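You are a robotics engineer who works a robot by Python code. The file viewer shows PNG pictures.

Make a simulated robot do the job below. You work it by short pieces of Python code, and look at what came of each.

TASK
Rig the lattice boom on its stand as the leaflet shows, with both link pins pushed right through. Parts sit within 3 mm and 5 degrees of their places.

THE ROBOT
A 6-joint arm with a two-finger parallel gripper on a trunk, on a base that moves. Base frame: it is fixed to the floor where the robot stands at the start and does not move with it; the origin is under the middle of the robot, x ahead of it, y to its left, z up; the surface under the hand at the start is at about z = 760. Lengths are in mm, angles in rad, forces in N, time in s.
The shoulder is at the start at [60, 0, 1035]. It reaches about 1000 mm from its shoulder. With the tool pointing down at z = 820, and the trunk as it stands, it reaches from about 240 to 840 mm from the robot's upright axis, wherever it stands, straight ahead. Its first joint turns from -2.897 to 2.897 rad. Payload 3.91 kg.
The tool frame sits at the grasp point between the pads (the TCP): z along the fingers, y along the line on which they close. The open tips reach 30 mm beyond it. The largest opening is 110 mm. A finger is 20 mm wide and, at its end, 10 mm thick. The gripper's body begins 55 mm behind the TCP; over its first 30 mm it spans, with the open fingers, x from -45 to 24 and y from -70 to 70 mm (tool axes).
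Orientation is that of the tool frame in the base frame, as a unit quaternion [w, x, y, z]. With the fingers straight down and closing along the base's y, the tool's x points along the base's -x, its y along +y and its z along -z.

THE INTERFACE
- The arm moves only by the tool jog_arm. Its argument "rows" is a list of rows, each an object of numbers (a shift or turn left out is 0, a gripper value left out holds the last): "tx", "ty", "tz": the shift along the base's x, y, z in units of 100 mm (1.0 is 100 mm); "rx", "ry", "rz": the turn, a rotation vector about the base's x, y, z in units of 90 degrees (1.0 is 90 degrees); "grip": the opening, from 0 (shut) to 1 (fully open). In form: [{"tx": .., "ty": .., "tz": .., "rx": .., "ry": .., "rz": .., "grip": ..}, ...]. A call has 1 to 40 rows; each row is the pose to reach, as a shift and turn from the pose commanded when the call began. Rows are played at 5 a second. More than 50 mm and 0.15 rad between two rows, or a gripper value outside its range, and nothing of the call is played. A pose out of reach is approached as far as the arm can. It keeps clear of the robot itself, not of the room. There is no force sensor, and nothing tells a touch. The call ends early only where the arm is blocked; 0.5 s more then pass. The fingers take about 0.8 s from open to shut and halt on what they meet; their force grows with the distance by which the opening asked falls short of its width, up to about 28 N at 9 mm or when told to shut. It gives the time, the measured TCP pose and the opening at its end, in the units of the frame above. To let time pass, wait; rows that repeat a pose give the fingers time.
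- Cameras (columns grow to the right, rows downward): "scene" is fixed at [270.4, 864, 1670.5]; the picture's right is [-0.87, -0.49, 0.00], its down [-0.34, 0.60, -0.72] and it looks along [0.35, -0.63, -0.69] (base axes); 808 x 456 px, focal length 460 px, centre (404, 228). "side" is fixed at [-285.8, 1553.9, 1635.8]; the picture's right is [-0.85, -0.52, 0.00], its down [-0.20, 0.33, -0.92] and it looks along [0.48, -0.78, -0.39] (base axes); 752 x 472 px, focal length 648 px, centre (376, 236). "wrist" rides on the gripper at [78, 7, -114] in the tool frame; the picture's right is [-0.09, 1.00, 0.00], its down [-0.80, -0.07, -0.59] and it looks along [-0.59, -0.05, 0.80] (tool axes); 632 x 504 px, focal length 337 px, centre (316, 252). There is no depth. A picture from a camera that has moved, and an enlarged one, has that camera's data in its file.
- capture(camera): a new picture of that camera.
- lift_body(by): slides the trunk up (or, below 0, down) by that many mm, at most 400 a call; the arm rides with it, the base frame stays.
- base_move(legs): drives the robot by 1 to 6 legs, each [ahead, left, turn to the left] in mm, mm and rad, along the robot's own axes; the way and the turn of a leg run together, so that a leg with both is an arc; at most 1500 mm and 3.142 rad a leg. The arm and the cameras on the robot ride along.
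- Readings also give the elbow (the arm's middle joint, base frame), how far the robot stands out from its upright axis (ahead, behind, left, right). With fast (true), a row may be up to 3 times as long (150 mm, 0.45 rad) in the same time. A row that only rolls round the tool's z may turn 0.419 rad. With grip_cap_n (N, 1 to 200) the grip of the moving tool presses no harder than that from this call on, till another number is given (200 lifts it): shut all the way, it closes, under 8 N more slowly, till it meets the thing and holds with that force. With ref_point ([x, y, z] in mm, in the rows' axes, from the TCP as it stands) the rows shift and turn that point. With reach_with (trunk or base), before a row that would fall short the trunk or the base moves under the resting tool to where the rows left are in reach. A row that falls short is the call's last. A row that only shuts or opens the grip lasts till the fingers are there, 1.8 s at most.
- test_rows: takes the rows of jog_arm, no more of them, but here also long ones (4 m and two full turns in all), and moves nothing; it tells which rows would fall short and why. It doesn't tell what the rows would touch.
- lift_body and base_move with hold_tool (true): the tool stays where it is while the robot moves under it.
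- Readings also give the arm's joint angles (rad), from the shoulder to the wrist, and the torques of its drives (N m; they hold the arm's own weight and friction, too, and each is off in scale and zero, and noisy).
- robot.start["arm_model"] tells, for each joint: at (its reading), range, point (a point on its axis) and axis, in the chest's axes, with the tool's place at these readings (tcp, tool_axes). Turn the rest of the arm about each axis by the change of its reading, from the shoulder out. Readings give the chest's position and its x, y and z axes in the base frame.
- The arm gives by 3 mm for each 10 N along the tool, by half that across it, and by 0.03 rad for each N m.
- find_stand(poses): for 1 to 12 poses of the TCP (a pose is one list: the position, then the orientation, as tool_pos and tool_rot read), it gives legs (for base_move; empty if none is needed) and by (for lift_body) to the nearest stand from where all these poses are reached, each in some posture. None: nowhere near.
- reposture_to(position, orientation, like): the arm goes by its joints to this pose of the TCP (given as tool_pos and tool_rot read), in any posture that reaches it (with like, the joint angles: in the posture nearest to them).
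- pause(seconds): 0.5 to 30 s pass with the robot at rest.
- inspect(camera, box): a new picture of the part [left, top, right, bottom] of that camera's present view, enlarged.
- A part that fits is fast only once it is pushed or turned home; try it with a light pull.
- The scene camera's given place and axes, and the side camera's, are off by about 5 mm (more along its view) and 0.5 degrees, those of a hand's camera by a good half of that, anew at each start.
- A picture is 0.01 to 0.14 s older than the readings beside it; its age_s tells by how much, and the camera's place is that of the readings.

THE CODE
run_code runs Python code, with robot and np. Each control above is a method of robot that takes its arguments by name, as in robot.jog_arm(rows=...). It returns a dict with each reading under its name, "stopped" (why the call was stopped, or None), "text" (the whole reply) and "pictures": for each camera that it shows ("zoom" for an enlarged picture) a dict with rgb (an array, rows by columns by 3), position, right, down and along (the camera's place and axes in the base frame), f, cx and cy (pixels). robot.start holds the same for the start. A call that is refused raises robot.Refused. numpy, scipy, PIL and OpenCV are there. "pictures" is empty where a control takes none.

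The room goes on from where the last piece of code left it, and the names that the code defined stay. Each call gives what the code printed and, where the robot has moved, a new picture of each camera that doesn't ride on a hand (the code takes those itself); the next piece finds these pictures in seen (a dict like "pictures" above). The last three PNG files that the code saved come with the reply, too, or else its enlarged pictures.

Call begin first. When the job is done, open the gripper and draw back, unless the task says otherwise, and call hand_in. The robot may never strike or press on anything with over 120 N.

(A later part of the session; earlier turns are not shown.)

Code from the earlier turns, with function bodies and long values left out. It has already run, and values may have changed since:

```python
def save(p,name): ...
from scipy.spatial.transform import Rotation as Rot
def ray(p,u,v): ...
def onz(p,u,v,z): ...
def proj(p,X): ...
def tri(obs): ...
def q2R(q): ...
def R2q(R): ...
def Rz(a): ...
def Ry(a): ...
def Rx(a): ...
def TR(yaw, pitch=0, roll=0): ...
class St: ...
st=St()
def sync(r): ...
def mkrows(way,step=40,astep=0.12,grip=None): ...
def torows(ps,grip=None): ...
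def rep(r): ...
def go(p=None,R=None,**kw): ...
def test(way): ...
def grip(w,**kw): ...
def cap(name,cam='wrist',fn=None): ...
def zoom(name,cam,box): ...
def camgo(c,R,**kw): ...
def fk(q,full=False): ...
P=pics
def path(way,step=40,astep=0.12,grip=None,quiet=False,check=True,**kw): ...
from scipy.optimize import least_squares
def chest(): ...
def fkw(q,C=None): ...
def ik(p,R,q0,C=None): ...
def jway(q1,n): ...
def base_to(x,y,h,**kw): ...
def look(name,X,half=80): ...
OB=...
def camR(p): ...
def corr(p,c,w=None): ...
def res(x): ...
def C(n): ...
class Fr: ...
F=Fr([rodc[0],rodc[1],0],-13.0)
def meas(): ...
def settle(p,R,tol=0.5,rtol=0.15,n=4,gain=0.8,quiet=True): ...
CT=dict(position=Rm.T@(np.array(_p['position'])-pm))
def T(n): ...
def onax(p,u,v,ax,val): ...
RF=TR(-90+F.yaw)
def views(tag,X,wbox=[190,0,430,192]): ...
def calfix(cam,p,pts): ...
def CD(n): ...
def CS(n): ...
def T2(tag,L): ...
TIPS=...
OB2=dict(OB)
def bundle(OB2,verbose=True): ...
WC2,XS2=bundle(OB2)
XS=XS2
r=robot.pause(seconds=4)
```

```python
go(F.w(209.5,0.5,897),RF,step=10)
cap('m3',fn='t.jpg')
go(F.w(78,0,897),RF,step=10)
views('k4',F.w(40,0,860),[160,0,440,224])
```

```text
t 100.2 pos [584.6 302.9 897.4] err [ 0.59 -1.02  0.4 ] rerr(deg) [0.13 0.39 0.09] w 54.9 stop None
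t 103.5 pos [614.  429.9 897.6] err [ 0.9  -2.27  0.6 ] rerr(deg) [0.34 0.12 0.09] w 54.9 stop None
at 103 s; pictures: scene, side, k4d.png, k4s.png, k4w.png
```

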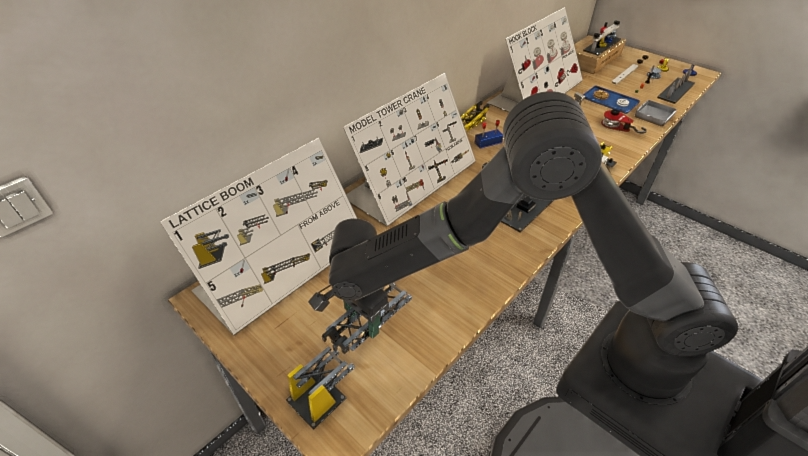

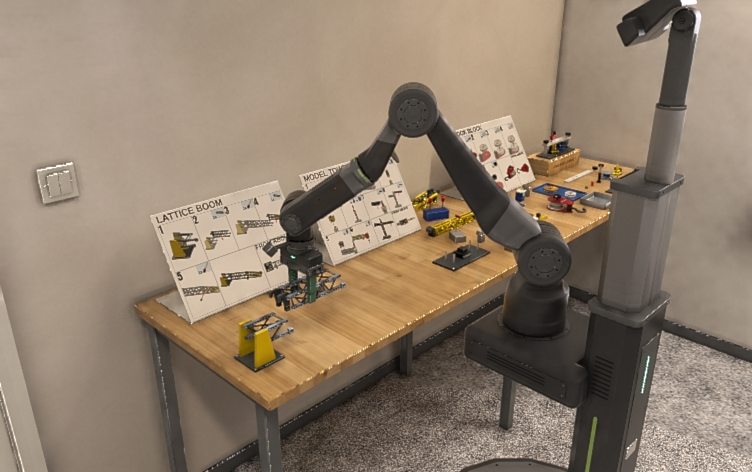

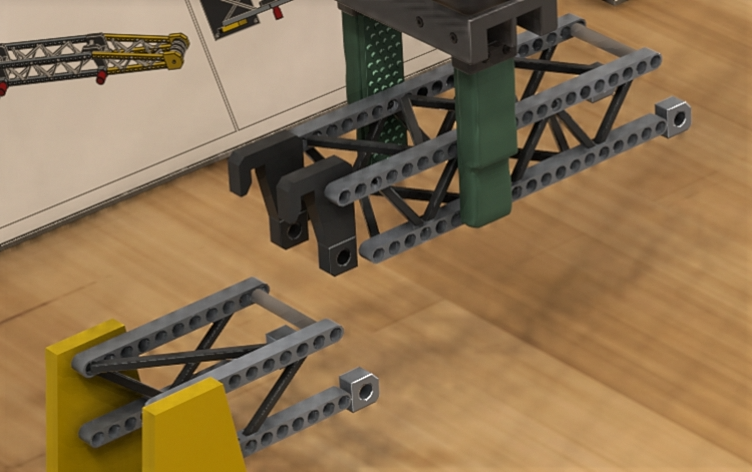

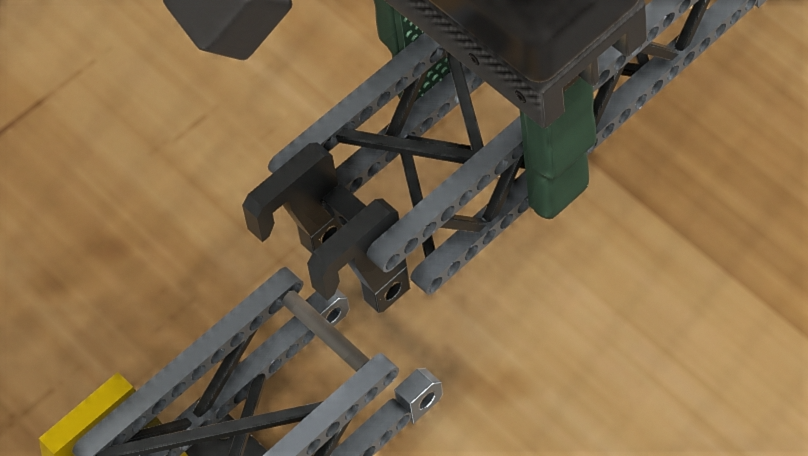

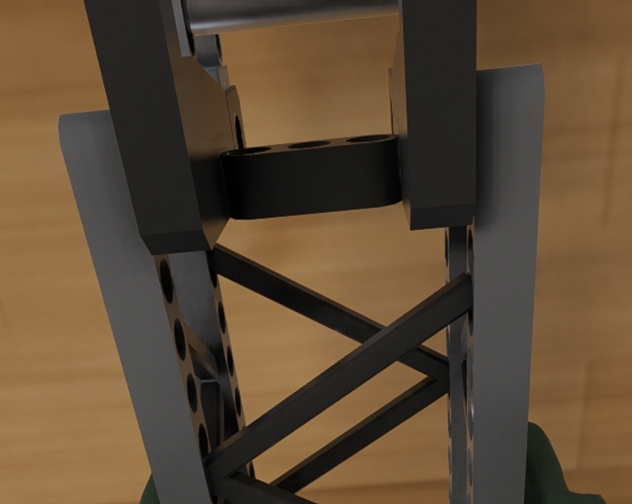

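```python
T2('k4',[('foot eye',(366,391),(427,400)),('foot top',(337,333),(391,377)),('hookeye',(343,257),(394,290)),('top rear',(345,196),(393,263))])
print(F.on(CD('k4d'),680,119,1,-28),F.on(CD('k4d'),656,60,1,-28),F.on(CD('k4d'),345,196,1,-28))
go(st.p+[0,0,-25],step=5)
views('k5',F.w(30,0,850),[170,0,420,150])
```

```text
foot eye [ 16.03 -27.9  814.26] [array([-0.2,  0.1]), array([ 0.5, -0. ])]
foot top [  3.39 -28.31 846.73] [array([-0.3,  0.1]), array([ 0.6, -0. ])]
hookeye [ 17.25 -17.69 871.5 ] [array([0.4, 0.1]), array([-0.2,  0.1])]
top rear [ 12.46 -27.66 904.66] [array([-0.4,  0.1]), array([ 0.8, -0. ])]
[192.32 -28.   871.23] [179.69 -28.   903.93] [ 12.51 -28.   904.78]
t 104.9 pos [614.4 430.8 872.9] err [ 1.3  -1.37  0.9 ] rerr(deg) [0.34 0.12 0.09] w 54.9 stop None
at 105 s; pictures: scene, side, k5d.png, k5s.png, k5w.png
```

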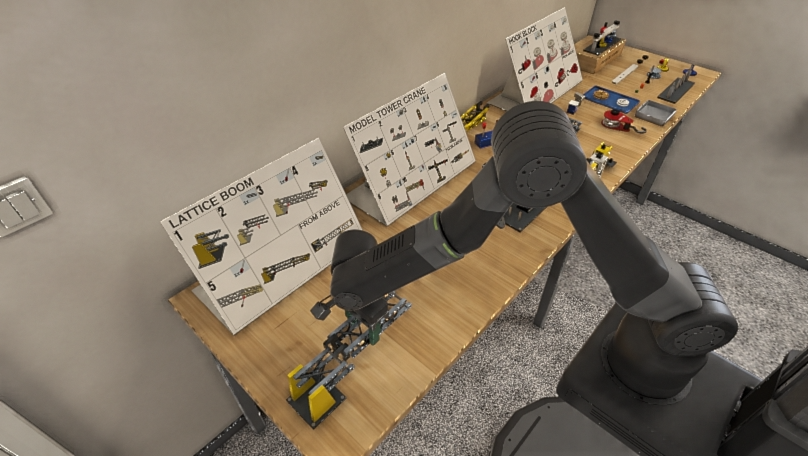

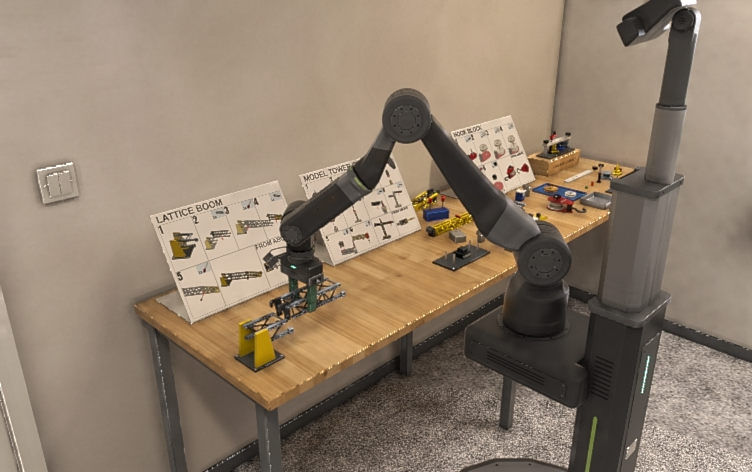

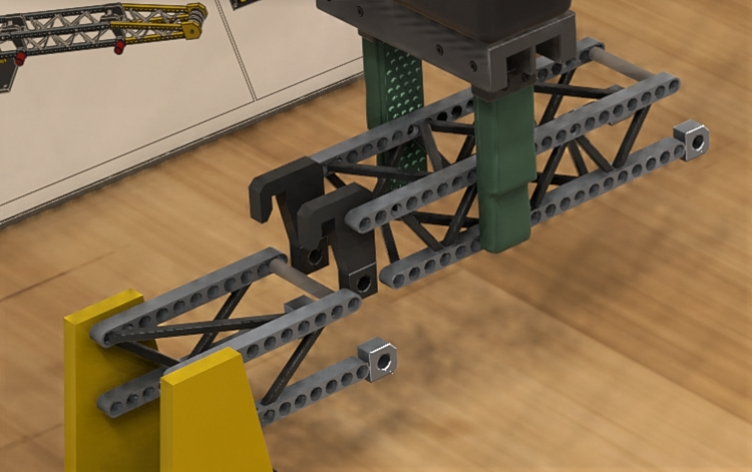

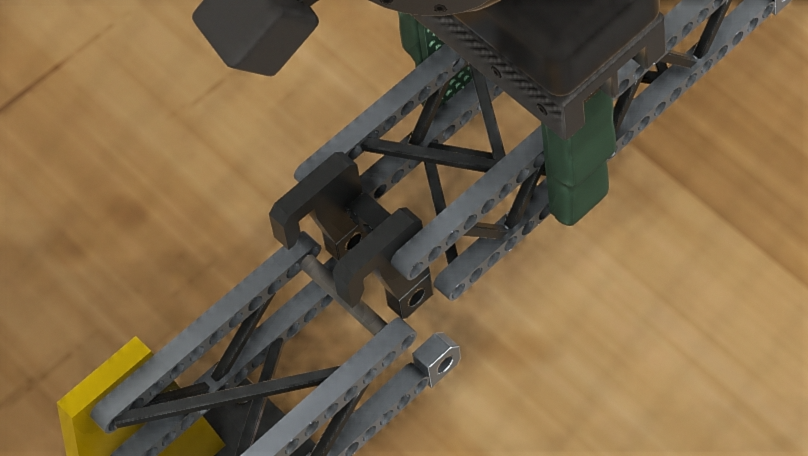

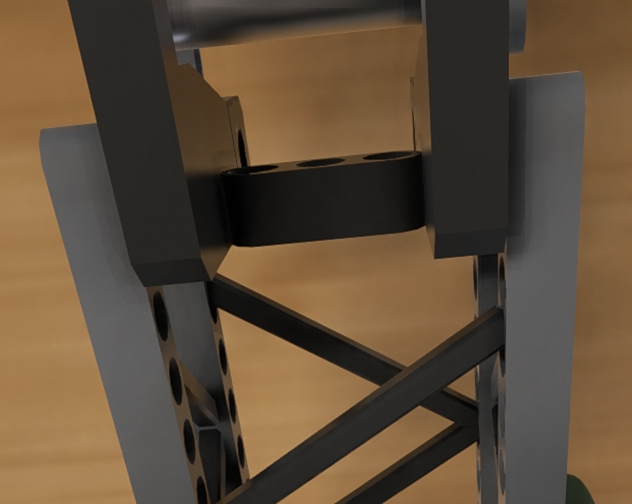

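```python
T2('k5',[('foot eye',(384,361),(446,365)),('foot top',(355,304),(410,341)),('hookeye',(364,283),(417,297)),('top rear',(365,223),(415,270))])
t=T('k5w')
zs=-9+0.
for uv in [(40,132),(584,76),(135,500),(571,480)]: print('sec',onax(t,*uv,2,zs))
for uv in [(527,2),(526,45),(515,52)]: print('foot',onax(t,*uv,2,zs+32.6+1))
for uv in [(70,2),(168,2),(427,2),(510,2)]: print('plate',onax(t,*uv,2,zs-7.5))
```

```text
foot eye [ 15.78 -28.47 814.57] [array([0.3, 0.1]), array([-0. ,  0.1])]
foot top [  3.71 -28.09 846.01] [array([0.2, 0.1]), array([-0. ,  0.1])]
hookeye [ 16.18 -18.1  846.38] [array([-0. ,  0.1]), array([0.3, 0. ])]
top rear [ 11.76 -26.97 879.05] [array([-0.8,  0.1]), array([ 1.3, -0.1])]
sec [ 70.48 -27.14  -9.  ]
sec [70.36 27.04 -9.  ]
sec [ 29.36 -27.95  -9.  ]
sec [27.02 28.   -9.  ]
foot [76.38 26.62 24.6 ]
foot [71.95 26.59 24.6 ]
foot [71.33 25.19 24.6 ]
plate [ 80.22 -19.02 -16.5 ]
plate [ 79.47 -10.63 -16.5 ]
plate [ 77.5  11.6 -16.5]
plate [ 76.86  18.74 -16.5 ]
at 105 s; pictures: none, as the robot has not moved
```

```python
go(st.p-0.6*F.n+[0,0,-18],step=3)
views('k6',F.w(30,0,845),[170,0,420,150])
```

```text
t 106.7 pos [613.1 432.6 854.3] err [0.58 0.3  0.3 ] rerr(deg) [0.34 0.12 0.09] w 54.9 stop None
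at 107 s; pictures: scene, side, k6d.png, k6s.png, k6w.png
```

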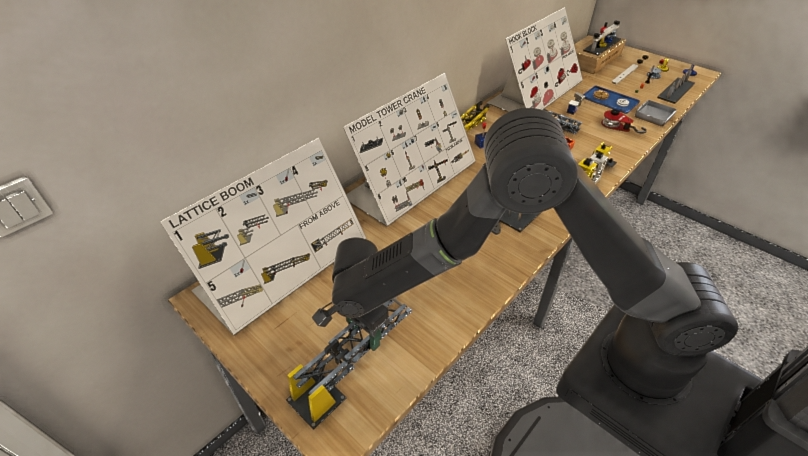

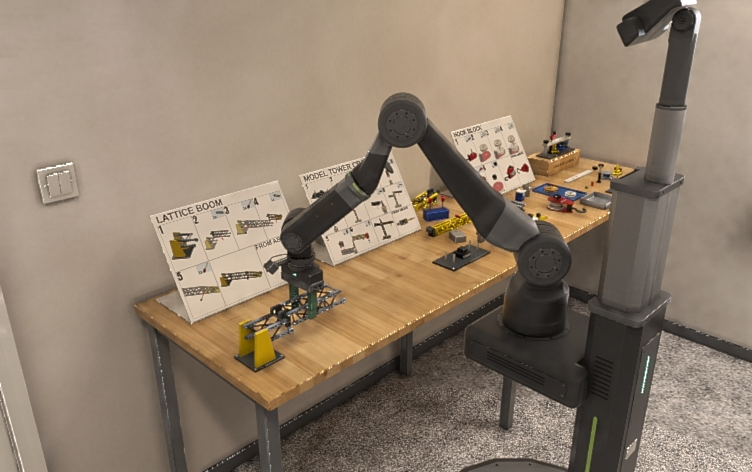

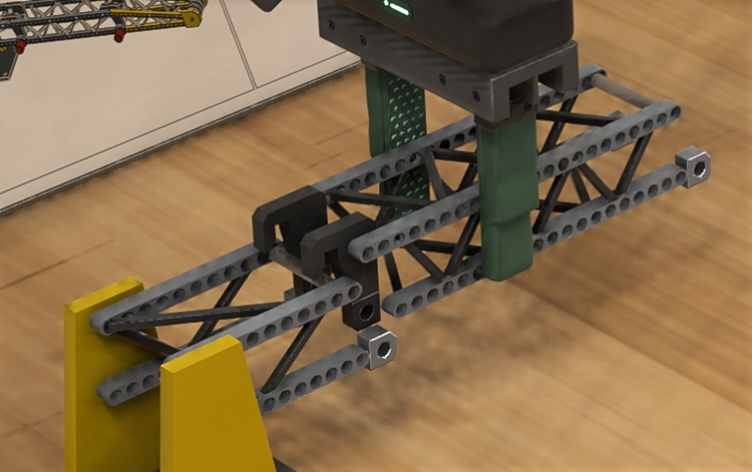

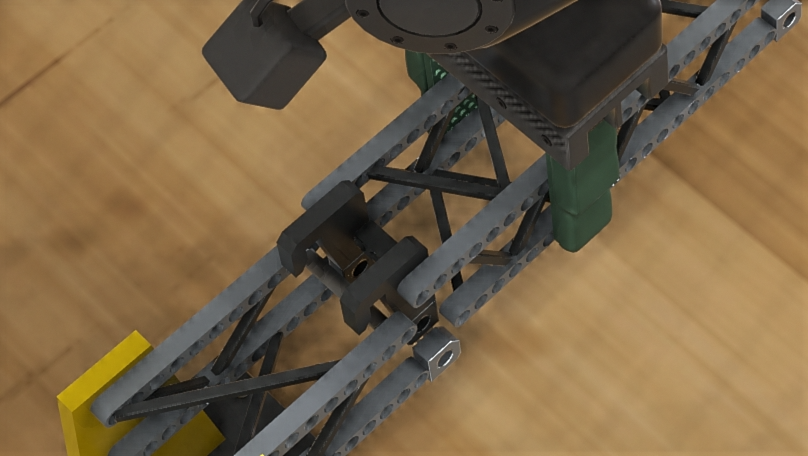

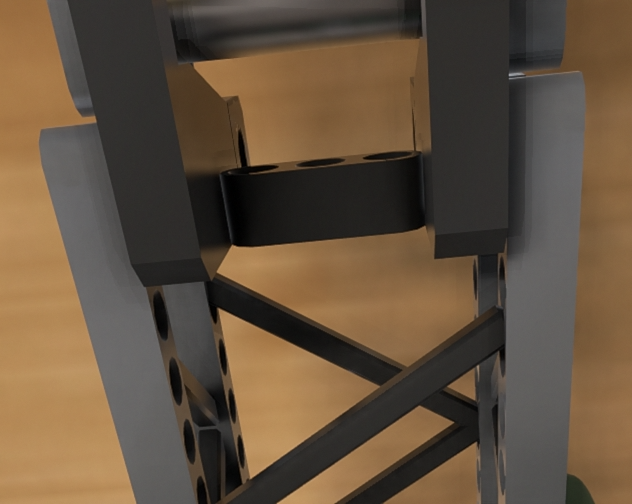

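```python
T2('k6',[('foot eye',(384,349),(446,360)),('foot top',(355,291),(410,335)),('hookeye',(366,312),(424,323)),('top rear',(367,253),(422,298))])
t=T('k6w')
for uv in [(567,2),(563,55),(49,2),(76,105)]: print('foot',onax(t,*uv,2,zs+14+1))
go(st.p+[0,0,-9],step=2)
views('k7',F.w(30,0,845),[170,0,420,150])
```

```text
foot eye [ 15.47 -28.87 814.87] [array([0.2, 0.1]), array([0. , 0.1])]
foot top [  3.53 -28.39 846.66] [array([0.2, 0.1]), array([-0. ,  0.1])]
hookeye [ 15.27 -19.43 828.33] [array([1. , 0.1]), array([-0.9,  0.2])]
top rear [ 10.67 -28.45 861.03] [array([0.2, 0.1]), array([0.1, 0.1])]
foot [76.16 28.01  6.  ]
foot [71.45 27.8   6.  ]
foot [ 81.08 -27.37   6.  ]
foot [ 71.64 -27.24   6.  ]
t 107.9 pos [614.5 432.8 847.3] err [1.98 0.5  2.3 ] rerr(deg) [ 0.64 -0.07  0.09] w 54.9 stop None
at 108 s; pictures: scene, side, k7d.png, k7s.png, k7w.png
```

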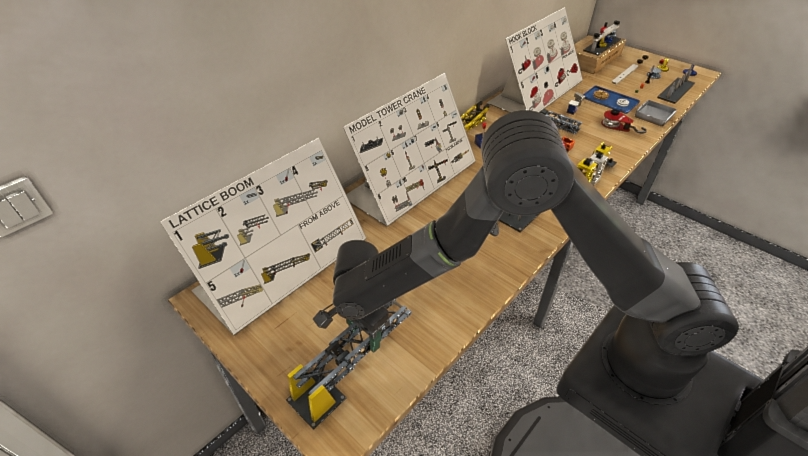

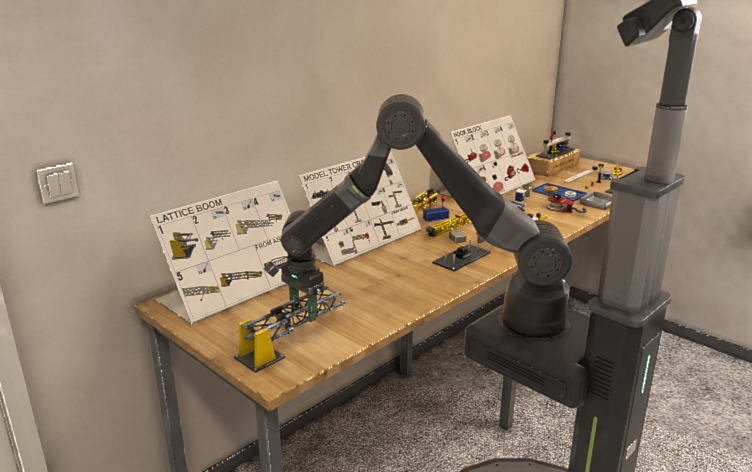

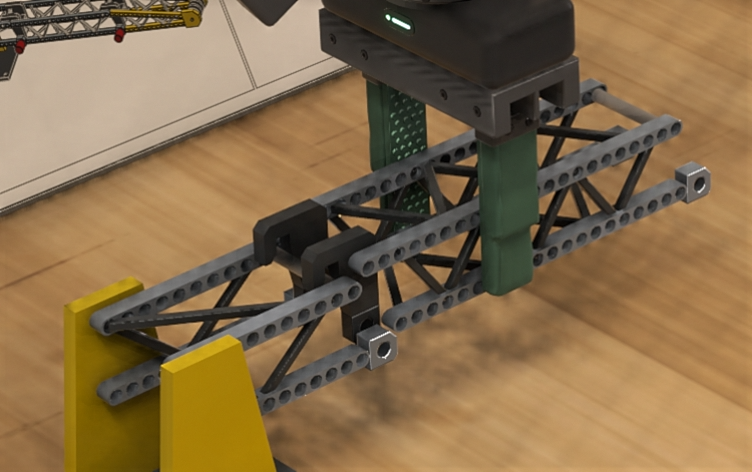

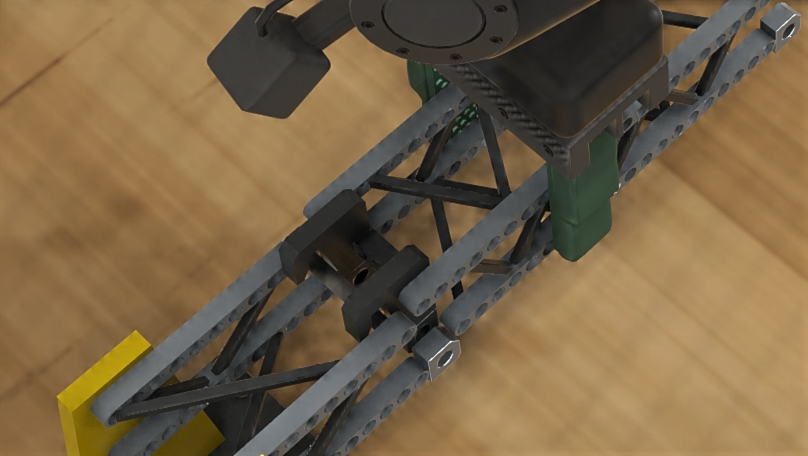

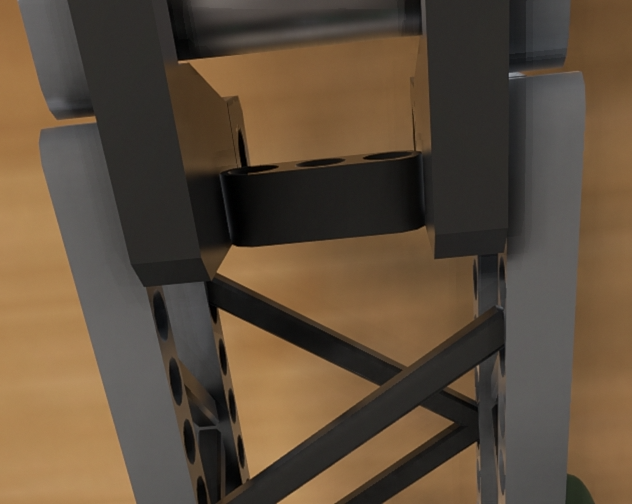

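```python
T2('k7',[('foot eye',(384,349),(446,360)),('foot top',(355,291),(410,335)),('top rear',(369,266),(424,307)),('tip eye',(700,184),(789,29))])
T2('k6',[('tip eye',(700,168),(790,19))])
t=T('k7w')
for uv in [(571,2),(566,55),(19,2),(49,108)]: print('foot',onax(t,*uv,2,zs+8.5+1))
print(st.last['joint torques'])
zoom('a','wrist',[170,0,275,84]);zoom('b','wrist',[315,0,420,84])
```

```text
foot eye [ 15.47 -28.87 814.87] [array([0.2, 0.1]), array([0. , 0.1])]
foot top [  3.53 -28.39 846.66] [array([0.2, 0.1]), array([-0. ,  0.1])]
top rear [ 11.   -28.45 854.96] [array([-0.2,  0.1]), array([0.5, 0. ])]
tip eye [192.55 -26.47 818.5 ] [array([-0.3,  0.2]), array([0.5, 0. ])]
tip eye [191.47 -27.96 827.34] [array([-0.3,  0.2]), array([ 0.5, -0. ])]
foot [76.19 27.35  0.5 ]
foot [71.71 27.06  0.5 ]
foot [ 81.18 -28.81   0.5 ]
foot [ 71.91 -28.63   0.5 ]
[-0.7, -21.97, -0.67, -5.22, 0.06, -0.52, -0.04]
at 108 s; pictures: a.png, b.png
```

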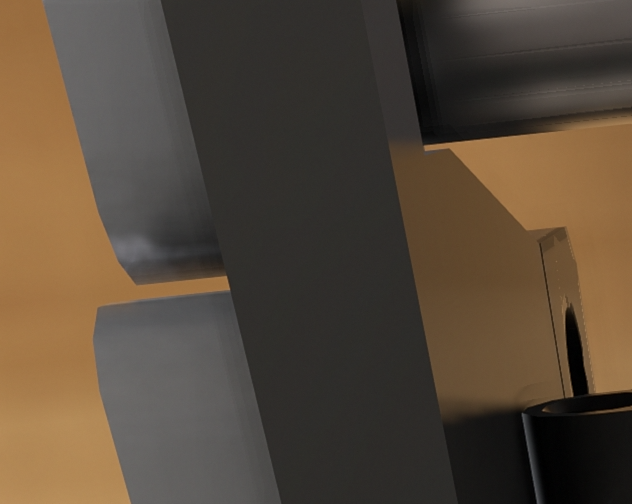

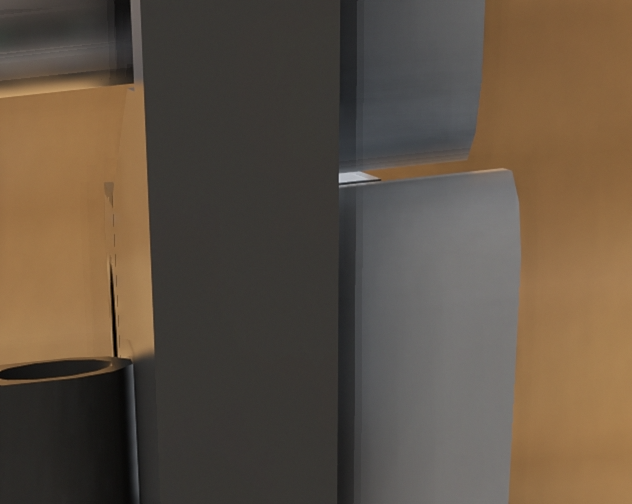

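```python
def rot_about(p,R,c,axis,deg):
    Q=Rot.from_rotvec(np.radians(deg)*np.array(axis)).as_matrix()
    return np.array(c)+Q@(np.array(p)-c),Q@R
go(st.p+[0,0,5],step=2)
p1,R1=rot_about(st.p,st.R,F.w(0,0,856.5),F.n,-2.5)
go(p1+0.4*F.a,R1,step=2,astep=0.015)
go(st.p+[0,0,-6],step=1.5)
print(st.last['joint torques'])
views('k8',F.w(30,0,845),[170,0,420,150])
```

```text
t 109.0 pos [611.5 431.5 851.3] err [-1.02 -0.8   1.3 ] rerr(deg) [0.18 0.14 0.09] w 54.9 stop None
t 110.0 pos [612.3 431.1 854.3] err [-0.08 -0.61  0.89] rerr(deg) [-0.1   0.06  0.09] w 54.9 stop None
t 111.1 pos [614.2 430.1 849.3] err [ 1.82 -1.61  1.89] rerr(deg) [-0.01  0.13  0.25] w 54.9 stop None
[2.21, -25.19, -0.84, -6.06, -0.72, -0.15, -0.01]
at 111 s; pictures: scene, side, k8d.png, k8s.png, k8w.png
```

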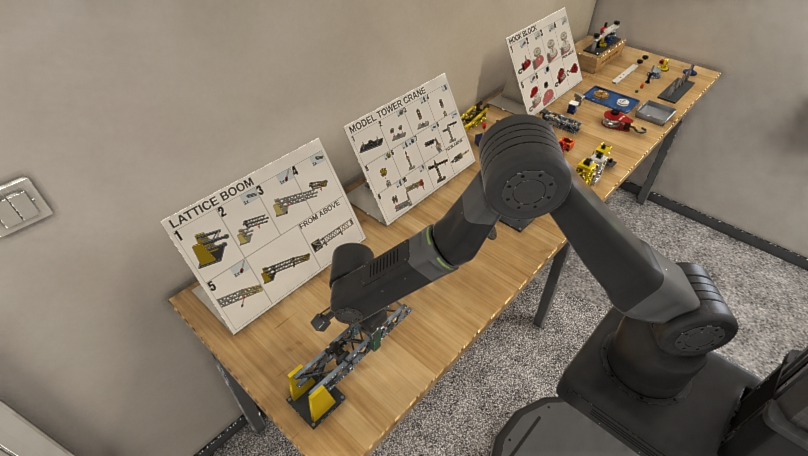

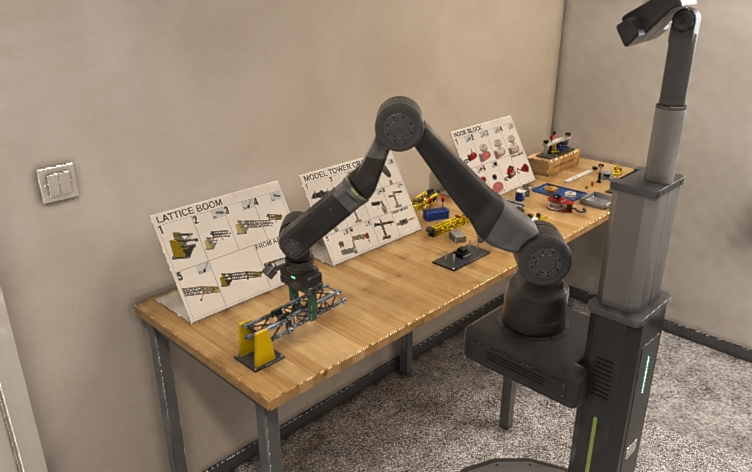

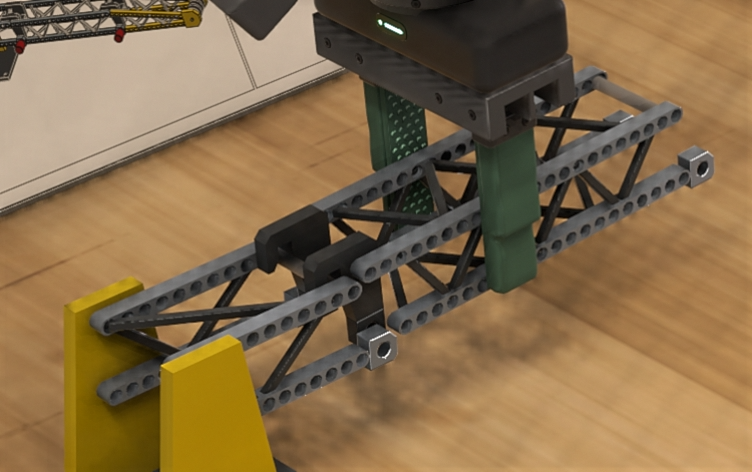

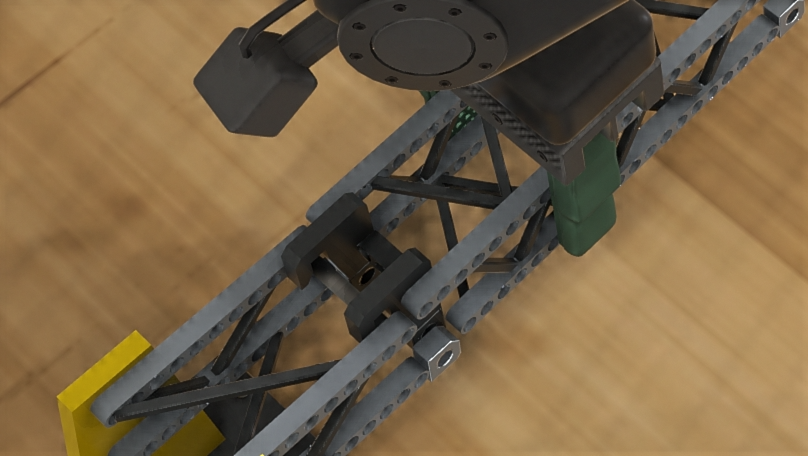

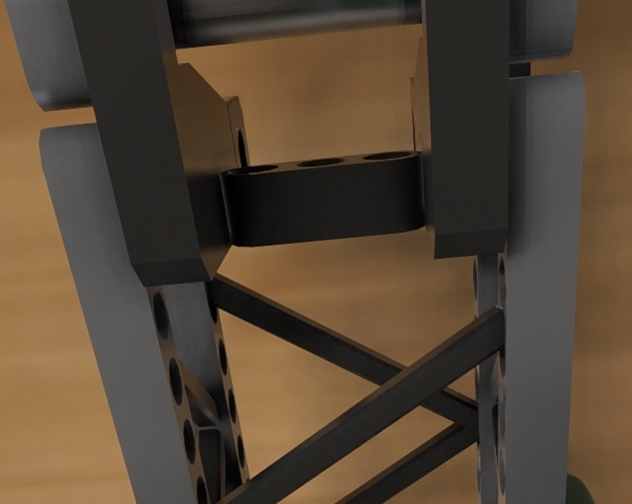

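```python
T2('k8',[('top rear',(371,272),(427,309)),('tip eye',(703,168),(793,15))])
go(st.p-0.6*F.a-0.6*F.n+[0,0,-5.5],step=1.5)
print(st.last['joint torques'])
views('k9',F.w(30,0,845),[170,0,420,150])
```

```text
top rear [ 12.24 -27.97 851.5 ] [array([-0. ,  0.1]), array([0.3, 0. ])]
tip eye [194.34 -26.81 825.78] [array([-0.2,  0.2]), array([0.4, 0. ])]
t 112.1 pos [612.7 431.3 843.2] err [ 0.77 -1.13  1.29] rerr(deg) [ 0.45 -0.09  0.09] w 54.9 stop None
[1.53, -23.97, -0.96, -4.77, -0.56, 0.36, -0.07]
at 112 s; pictures: scene, side, k9d.png, k9s.png, k9w.png
```

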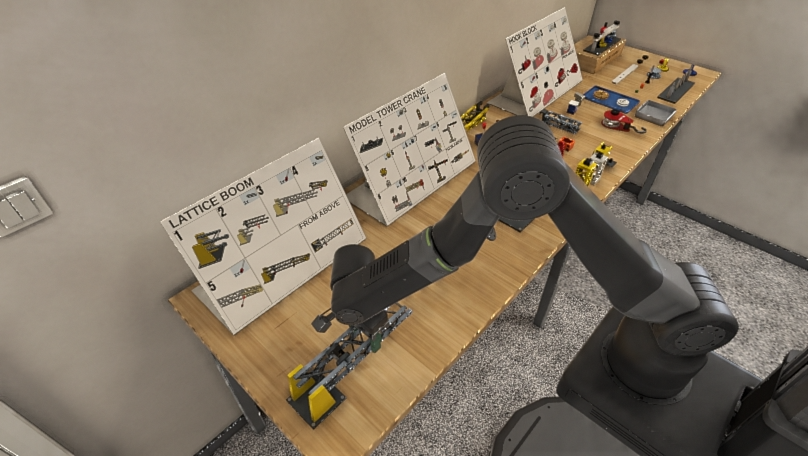

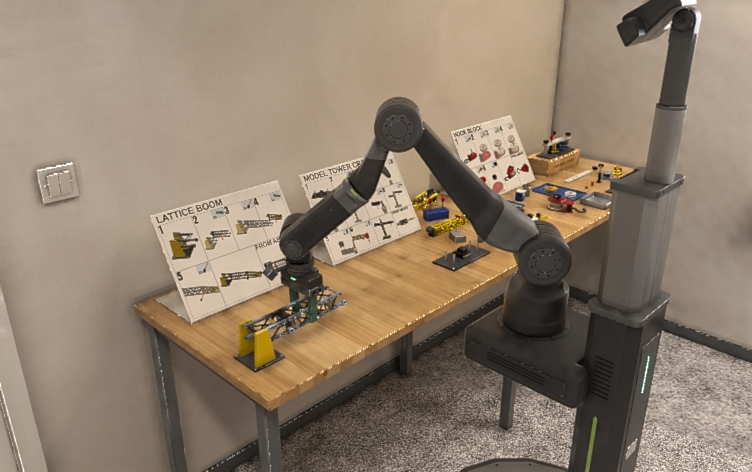

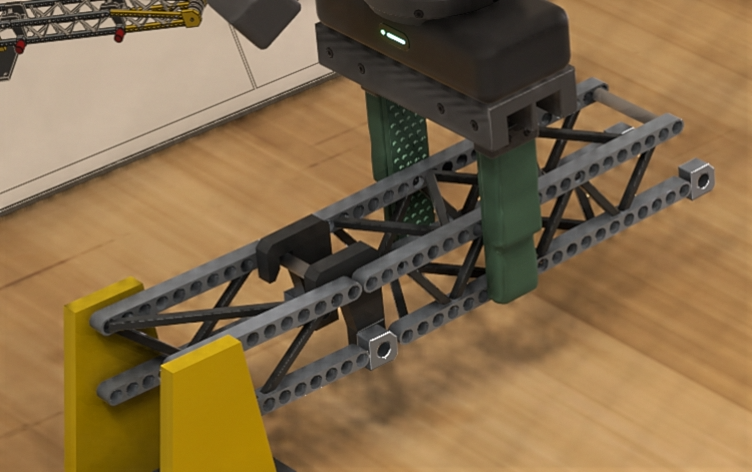

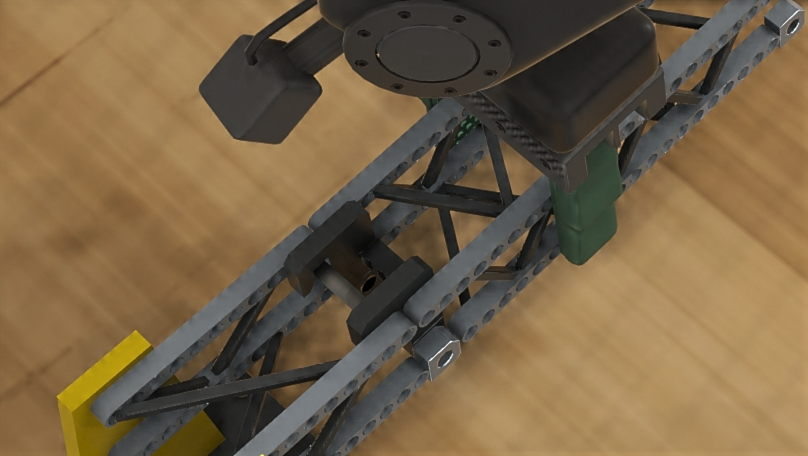

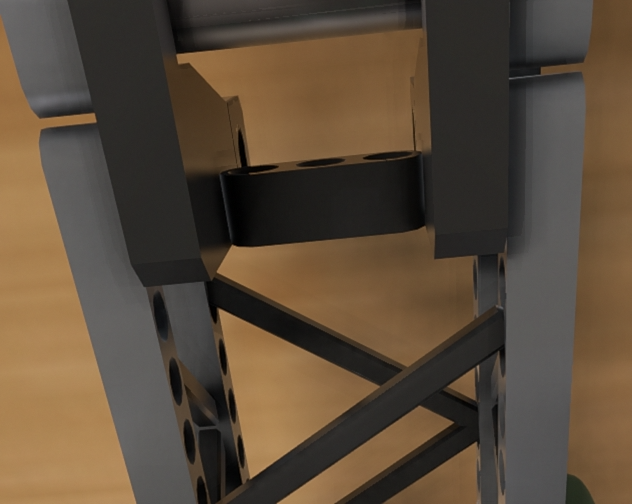

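```python
T2('k9',[('top rear',(373,284),(429,316)),('tip eye',(704,180),(794,25))])
p1,R1=rot_about(st.p,st.R,F.w(0,0,846.5),F.n,1.9)
go(p1,R1,step=1,astep=0.01)
print(st.last['joint torques'])
grip(58);grip(66);grip(80)
views('k10',F.w(50,0,845),[170,0,420,150])
```

```text
top rear [ 13.01 -27.48 845.47] [array([-0.3,  0.1]), array([ 0.7, -0. ])]
tip eye [194.2  -27.4  820.17] [array([-0.1,  0.2]), array([0.3, 0. ])]
t 113.2 pos [612.9 430.6 840.5] err [ 0.92 -2.02  1.18] rerr(deg) [0.28 0.06 0.09] w 54.9 stop None
[1.45, -24.45, -0.7, -4.35, -0.48, -0.04, -0.01]
t 114.1 pos [613.1 430.9 840.3] err [ 1.12 -1.72  0.98] rerr(deg) [0.37 0.13 0.09] w 58.0 stop None
t 115.1 pos [613.3 431.  840.3] err [ 1.32 -1.62  0.98] rerr(deg) [0.21 0.15 0.09] w 66.3 stop None
t 116.1 pos [613.5 431.2 840.4] err [ 1.52 -1.42  1.08] rerr(deg) [0.14 0.24 0.09] w 80.2 stop None
at 116 s; pictures: scene, side, k10d.png, k10s.png, k10w.png
```

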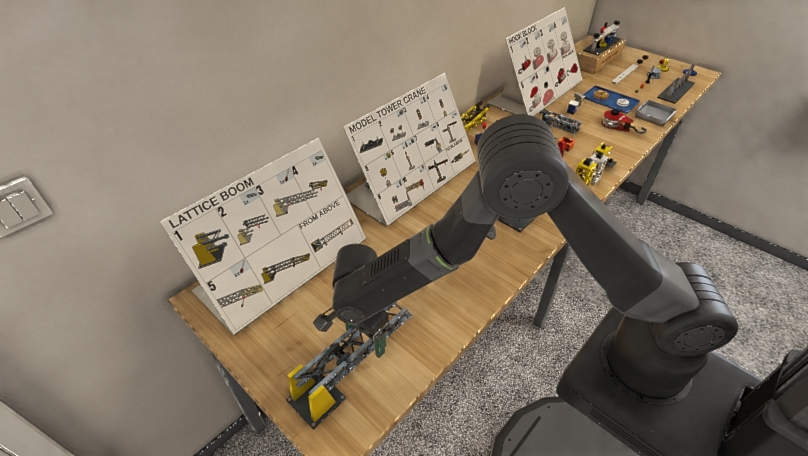

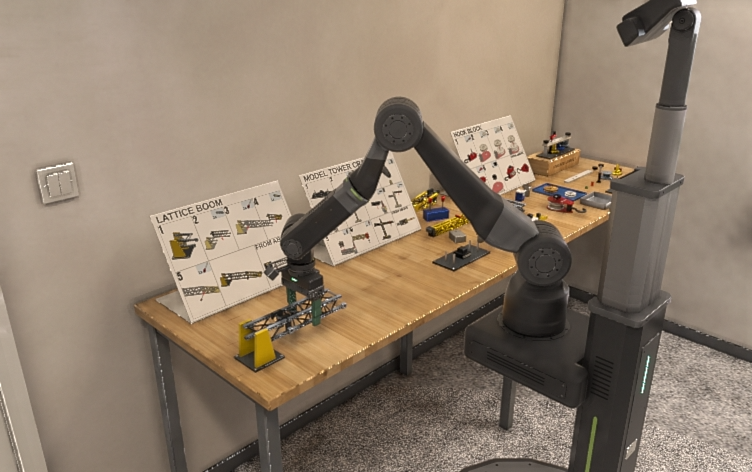

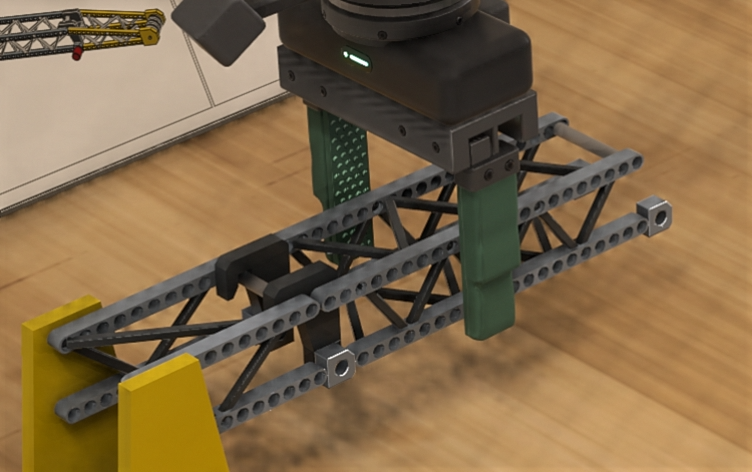

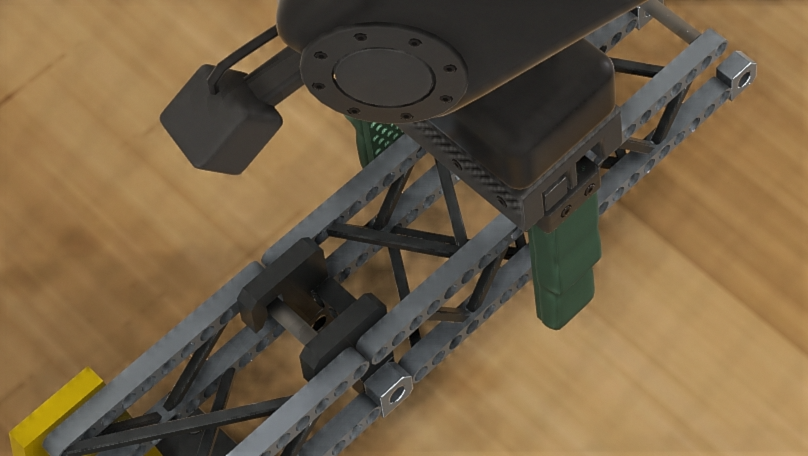

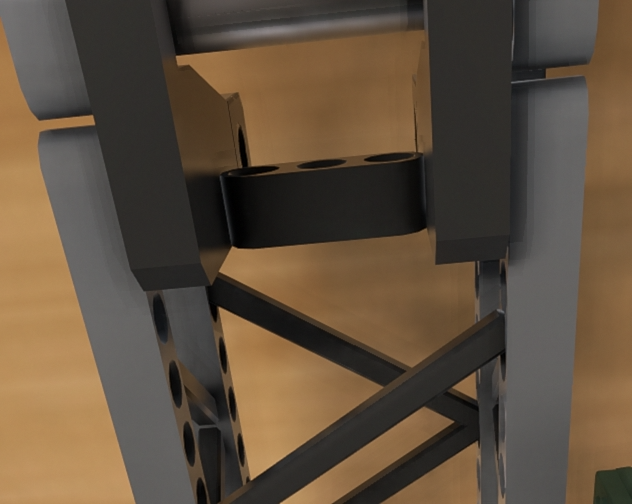

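```python
T2('k10',[('foot eye',(342,367),(398,394)),('tip eye',(660,216),(745,78))])
go(st.p+[0,0,70],step=12)
go(F.w(300,0,1100),TR(-13,0))
print(F.loc([33,239,0]))
b=F.w(950,-505,0);print(b)
r=base_to(b[0],b[1],-0.227)
```

```text
foot eye [ 16.13 -28.01 814.22] [array([0.2, 0.1]), array([0.1, 0.1])]
tip eye [191.96 -28.56 812.68] [array([0.3, 0.1]), array([-0.2,  0.1])]
t 117.7 pos [612.1 432.6 911. ] err [ 0.12 -0.02  1.68] rerr(deg) [0.21 0.15 0.09] w 80.2 stop None
t 121.0 pos [ 562.5  215.9 1099.2] err [-0.66  0.05 -0.8 ] rerr(deg) [ 0.21 -0.14  0.26] w 80.2 stop None
[ 396.71 -521.78    0.  ]
[ -75.11 -303.89    0.  ]
t: 124.2
tool_pos: [457.7, -319.8, 1099.1]
tool_rot: [0.0, 0.104, 0.995, 0.001]
gripper_width: 80.2
joint angles: [-0.351, 0.422, 0.0, 1.414, 0.002, 1.304, 0.34]
joint torques: [0.87, -16.21, -0.8, -8.42, -0.75, 0.04, 0.05]
elbow: [115.8, -298.7, 1448.5]
trunk travel left (down, up): [-450.0, 90.0]
robot x, y, heading: [-69.3, -301.6, -0.221]
stands out: [566.0, 280.0, 280.0, 280.0]
chest position: [-69.8, -302.4, 1035.1]
chest axes: [[0.9759, -0.218, -0.0008], [0.218, 0.9759, -0.0008], [0.001, 0.0006, 1.0]]
at 124 s; pictures: scene, side
```

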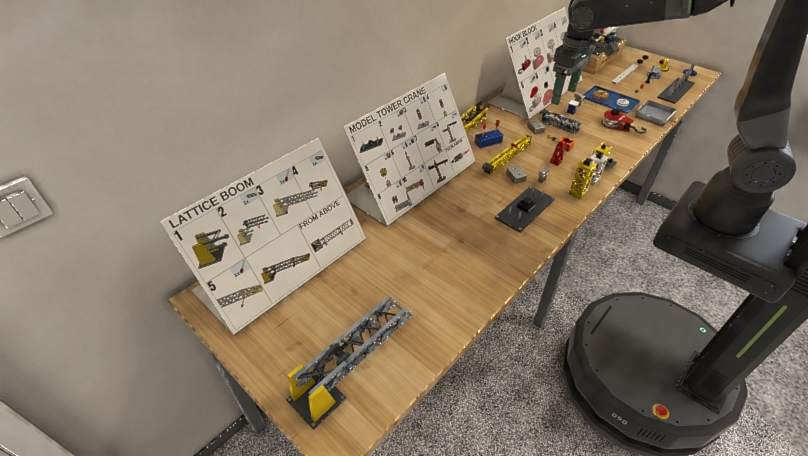

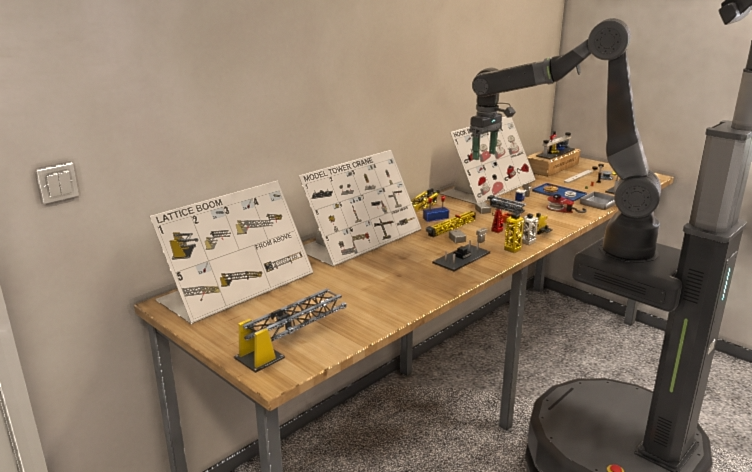

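```python
grip(110)
go([560,-490,1060],TR(-13,0))
go([630,-500,980],TR(-13,10))
p=cap('p1')
look('p1',[690,-490,800],70)
print(st.last['joint angles'])
```

```text
t 125.8 pos [ 457.4 -319.7 1098.9] err [-0.3  0.1 -0.2] rerr(deg) [0. 0. 0.] w 110.0 stop None
t 127.5 pos [ 556.5 -489.9 1061.4] err [-3.5  0.1  1.4] rerr(deg) [-0.09  0.24  0.03] w 110.0 stop None
t 128.6 pos [ 631.6 -499.2  980.2] err [1.6 0.8 0.2] rerr(deg) [-0.09  0.31 -0.04] w 110.0 stop None
[-0.047, 0.892, 0.0, 1.002, -0.014, 1.079, 0.058]
at 129 s; pictures: scene, side, p1.png, p1z.png
```

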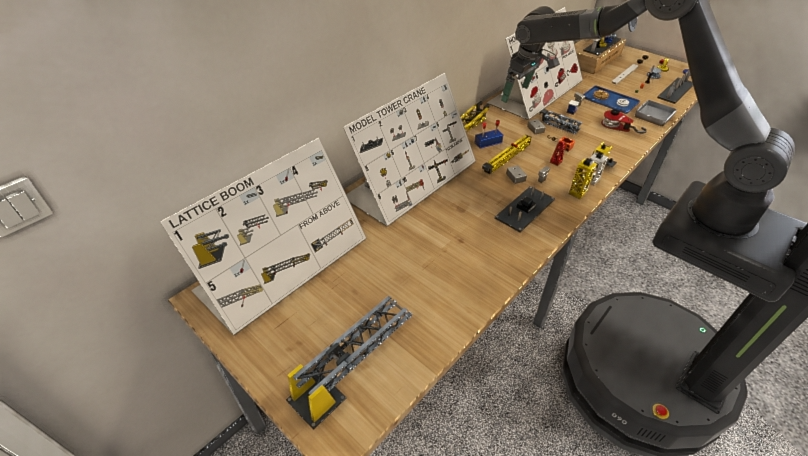

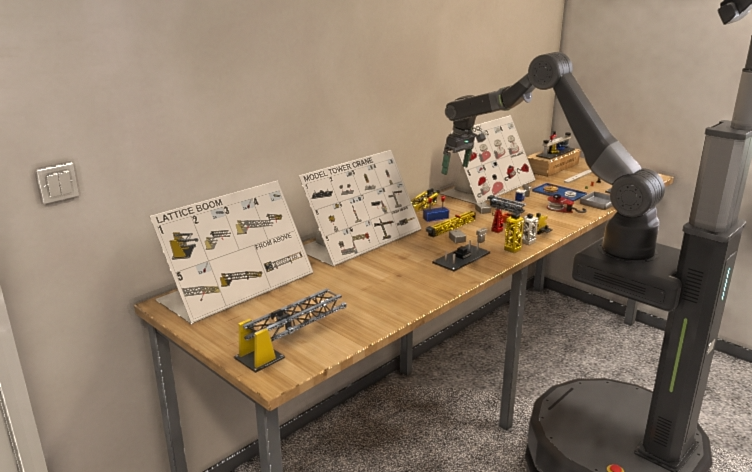

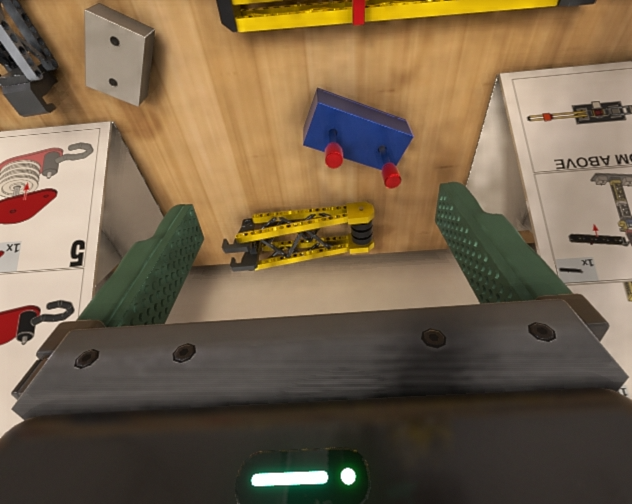

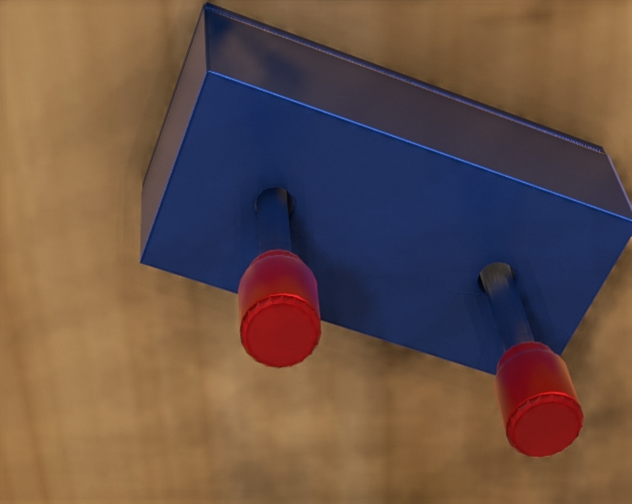

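```python
zoom('y1z','wrist',[210,170,390,313])
go([690,-520,930],TR(-13,0))
look('p2',[690,-490,810],80)
print(st.last['joint angles'])
go([610,-470,900],TR(-13,12))
look('p3',[690,-490,810],80)
```

```text
t 129.6 pos [ 692.6 -519.5  928.5] err [ 2.6  0.5 -1.5] rerr(deg) [-0.1   0.13  0.03] w 110.0 stop None
[-0.03, 1.192, 0.0, 0.534, -0.002, 1.417, 0.037]
t 130.6 pos [ 607.3 -468.6  901.9] err [-2.7  1.4  1.9] rerr(deg) [-0.27 -0.1   0.04] w 110.0 stop None
at 131 s; pictures: scene, side, y1z.png, p2z.png, p3z.png
```

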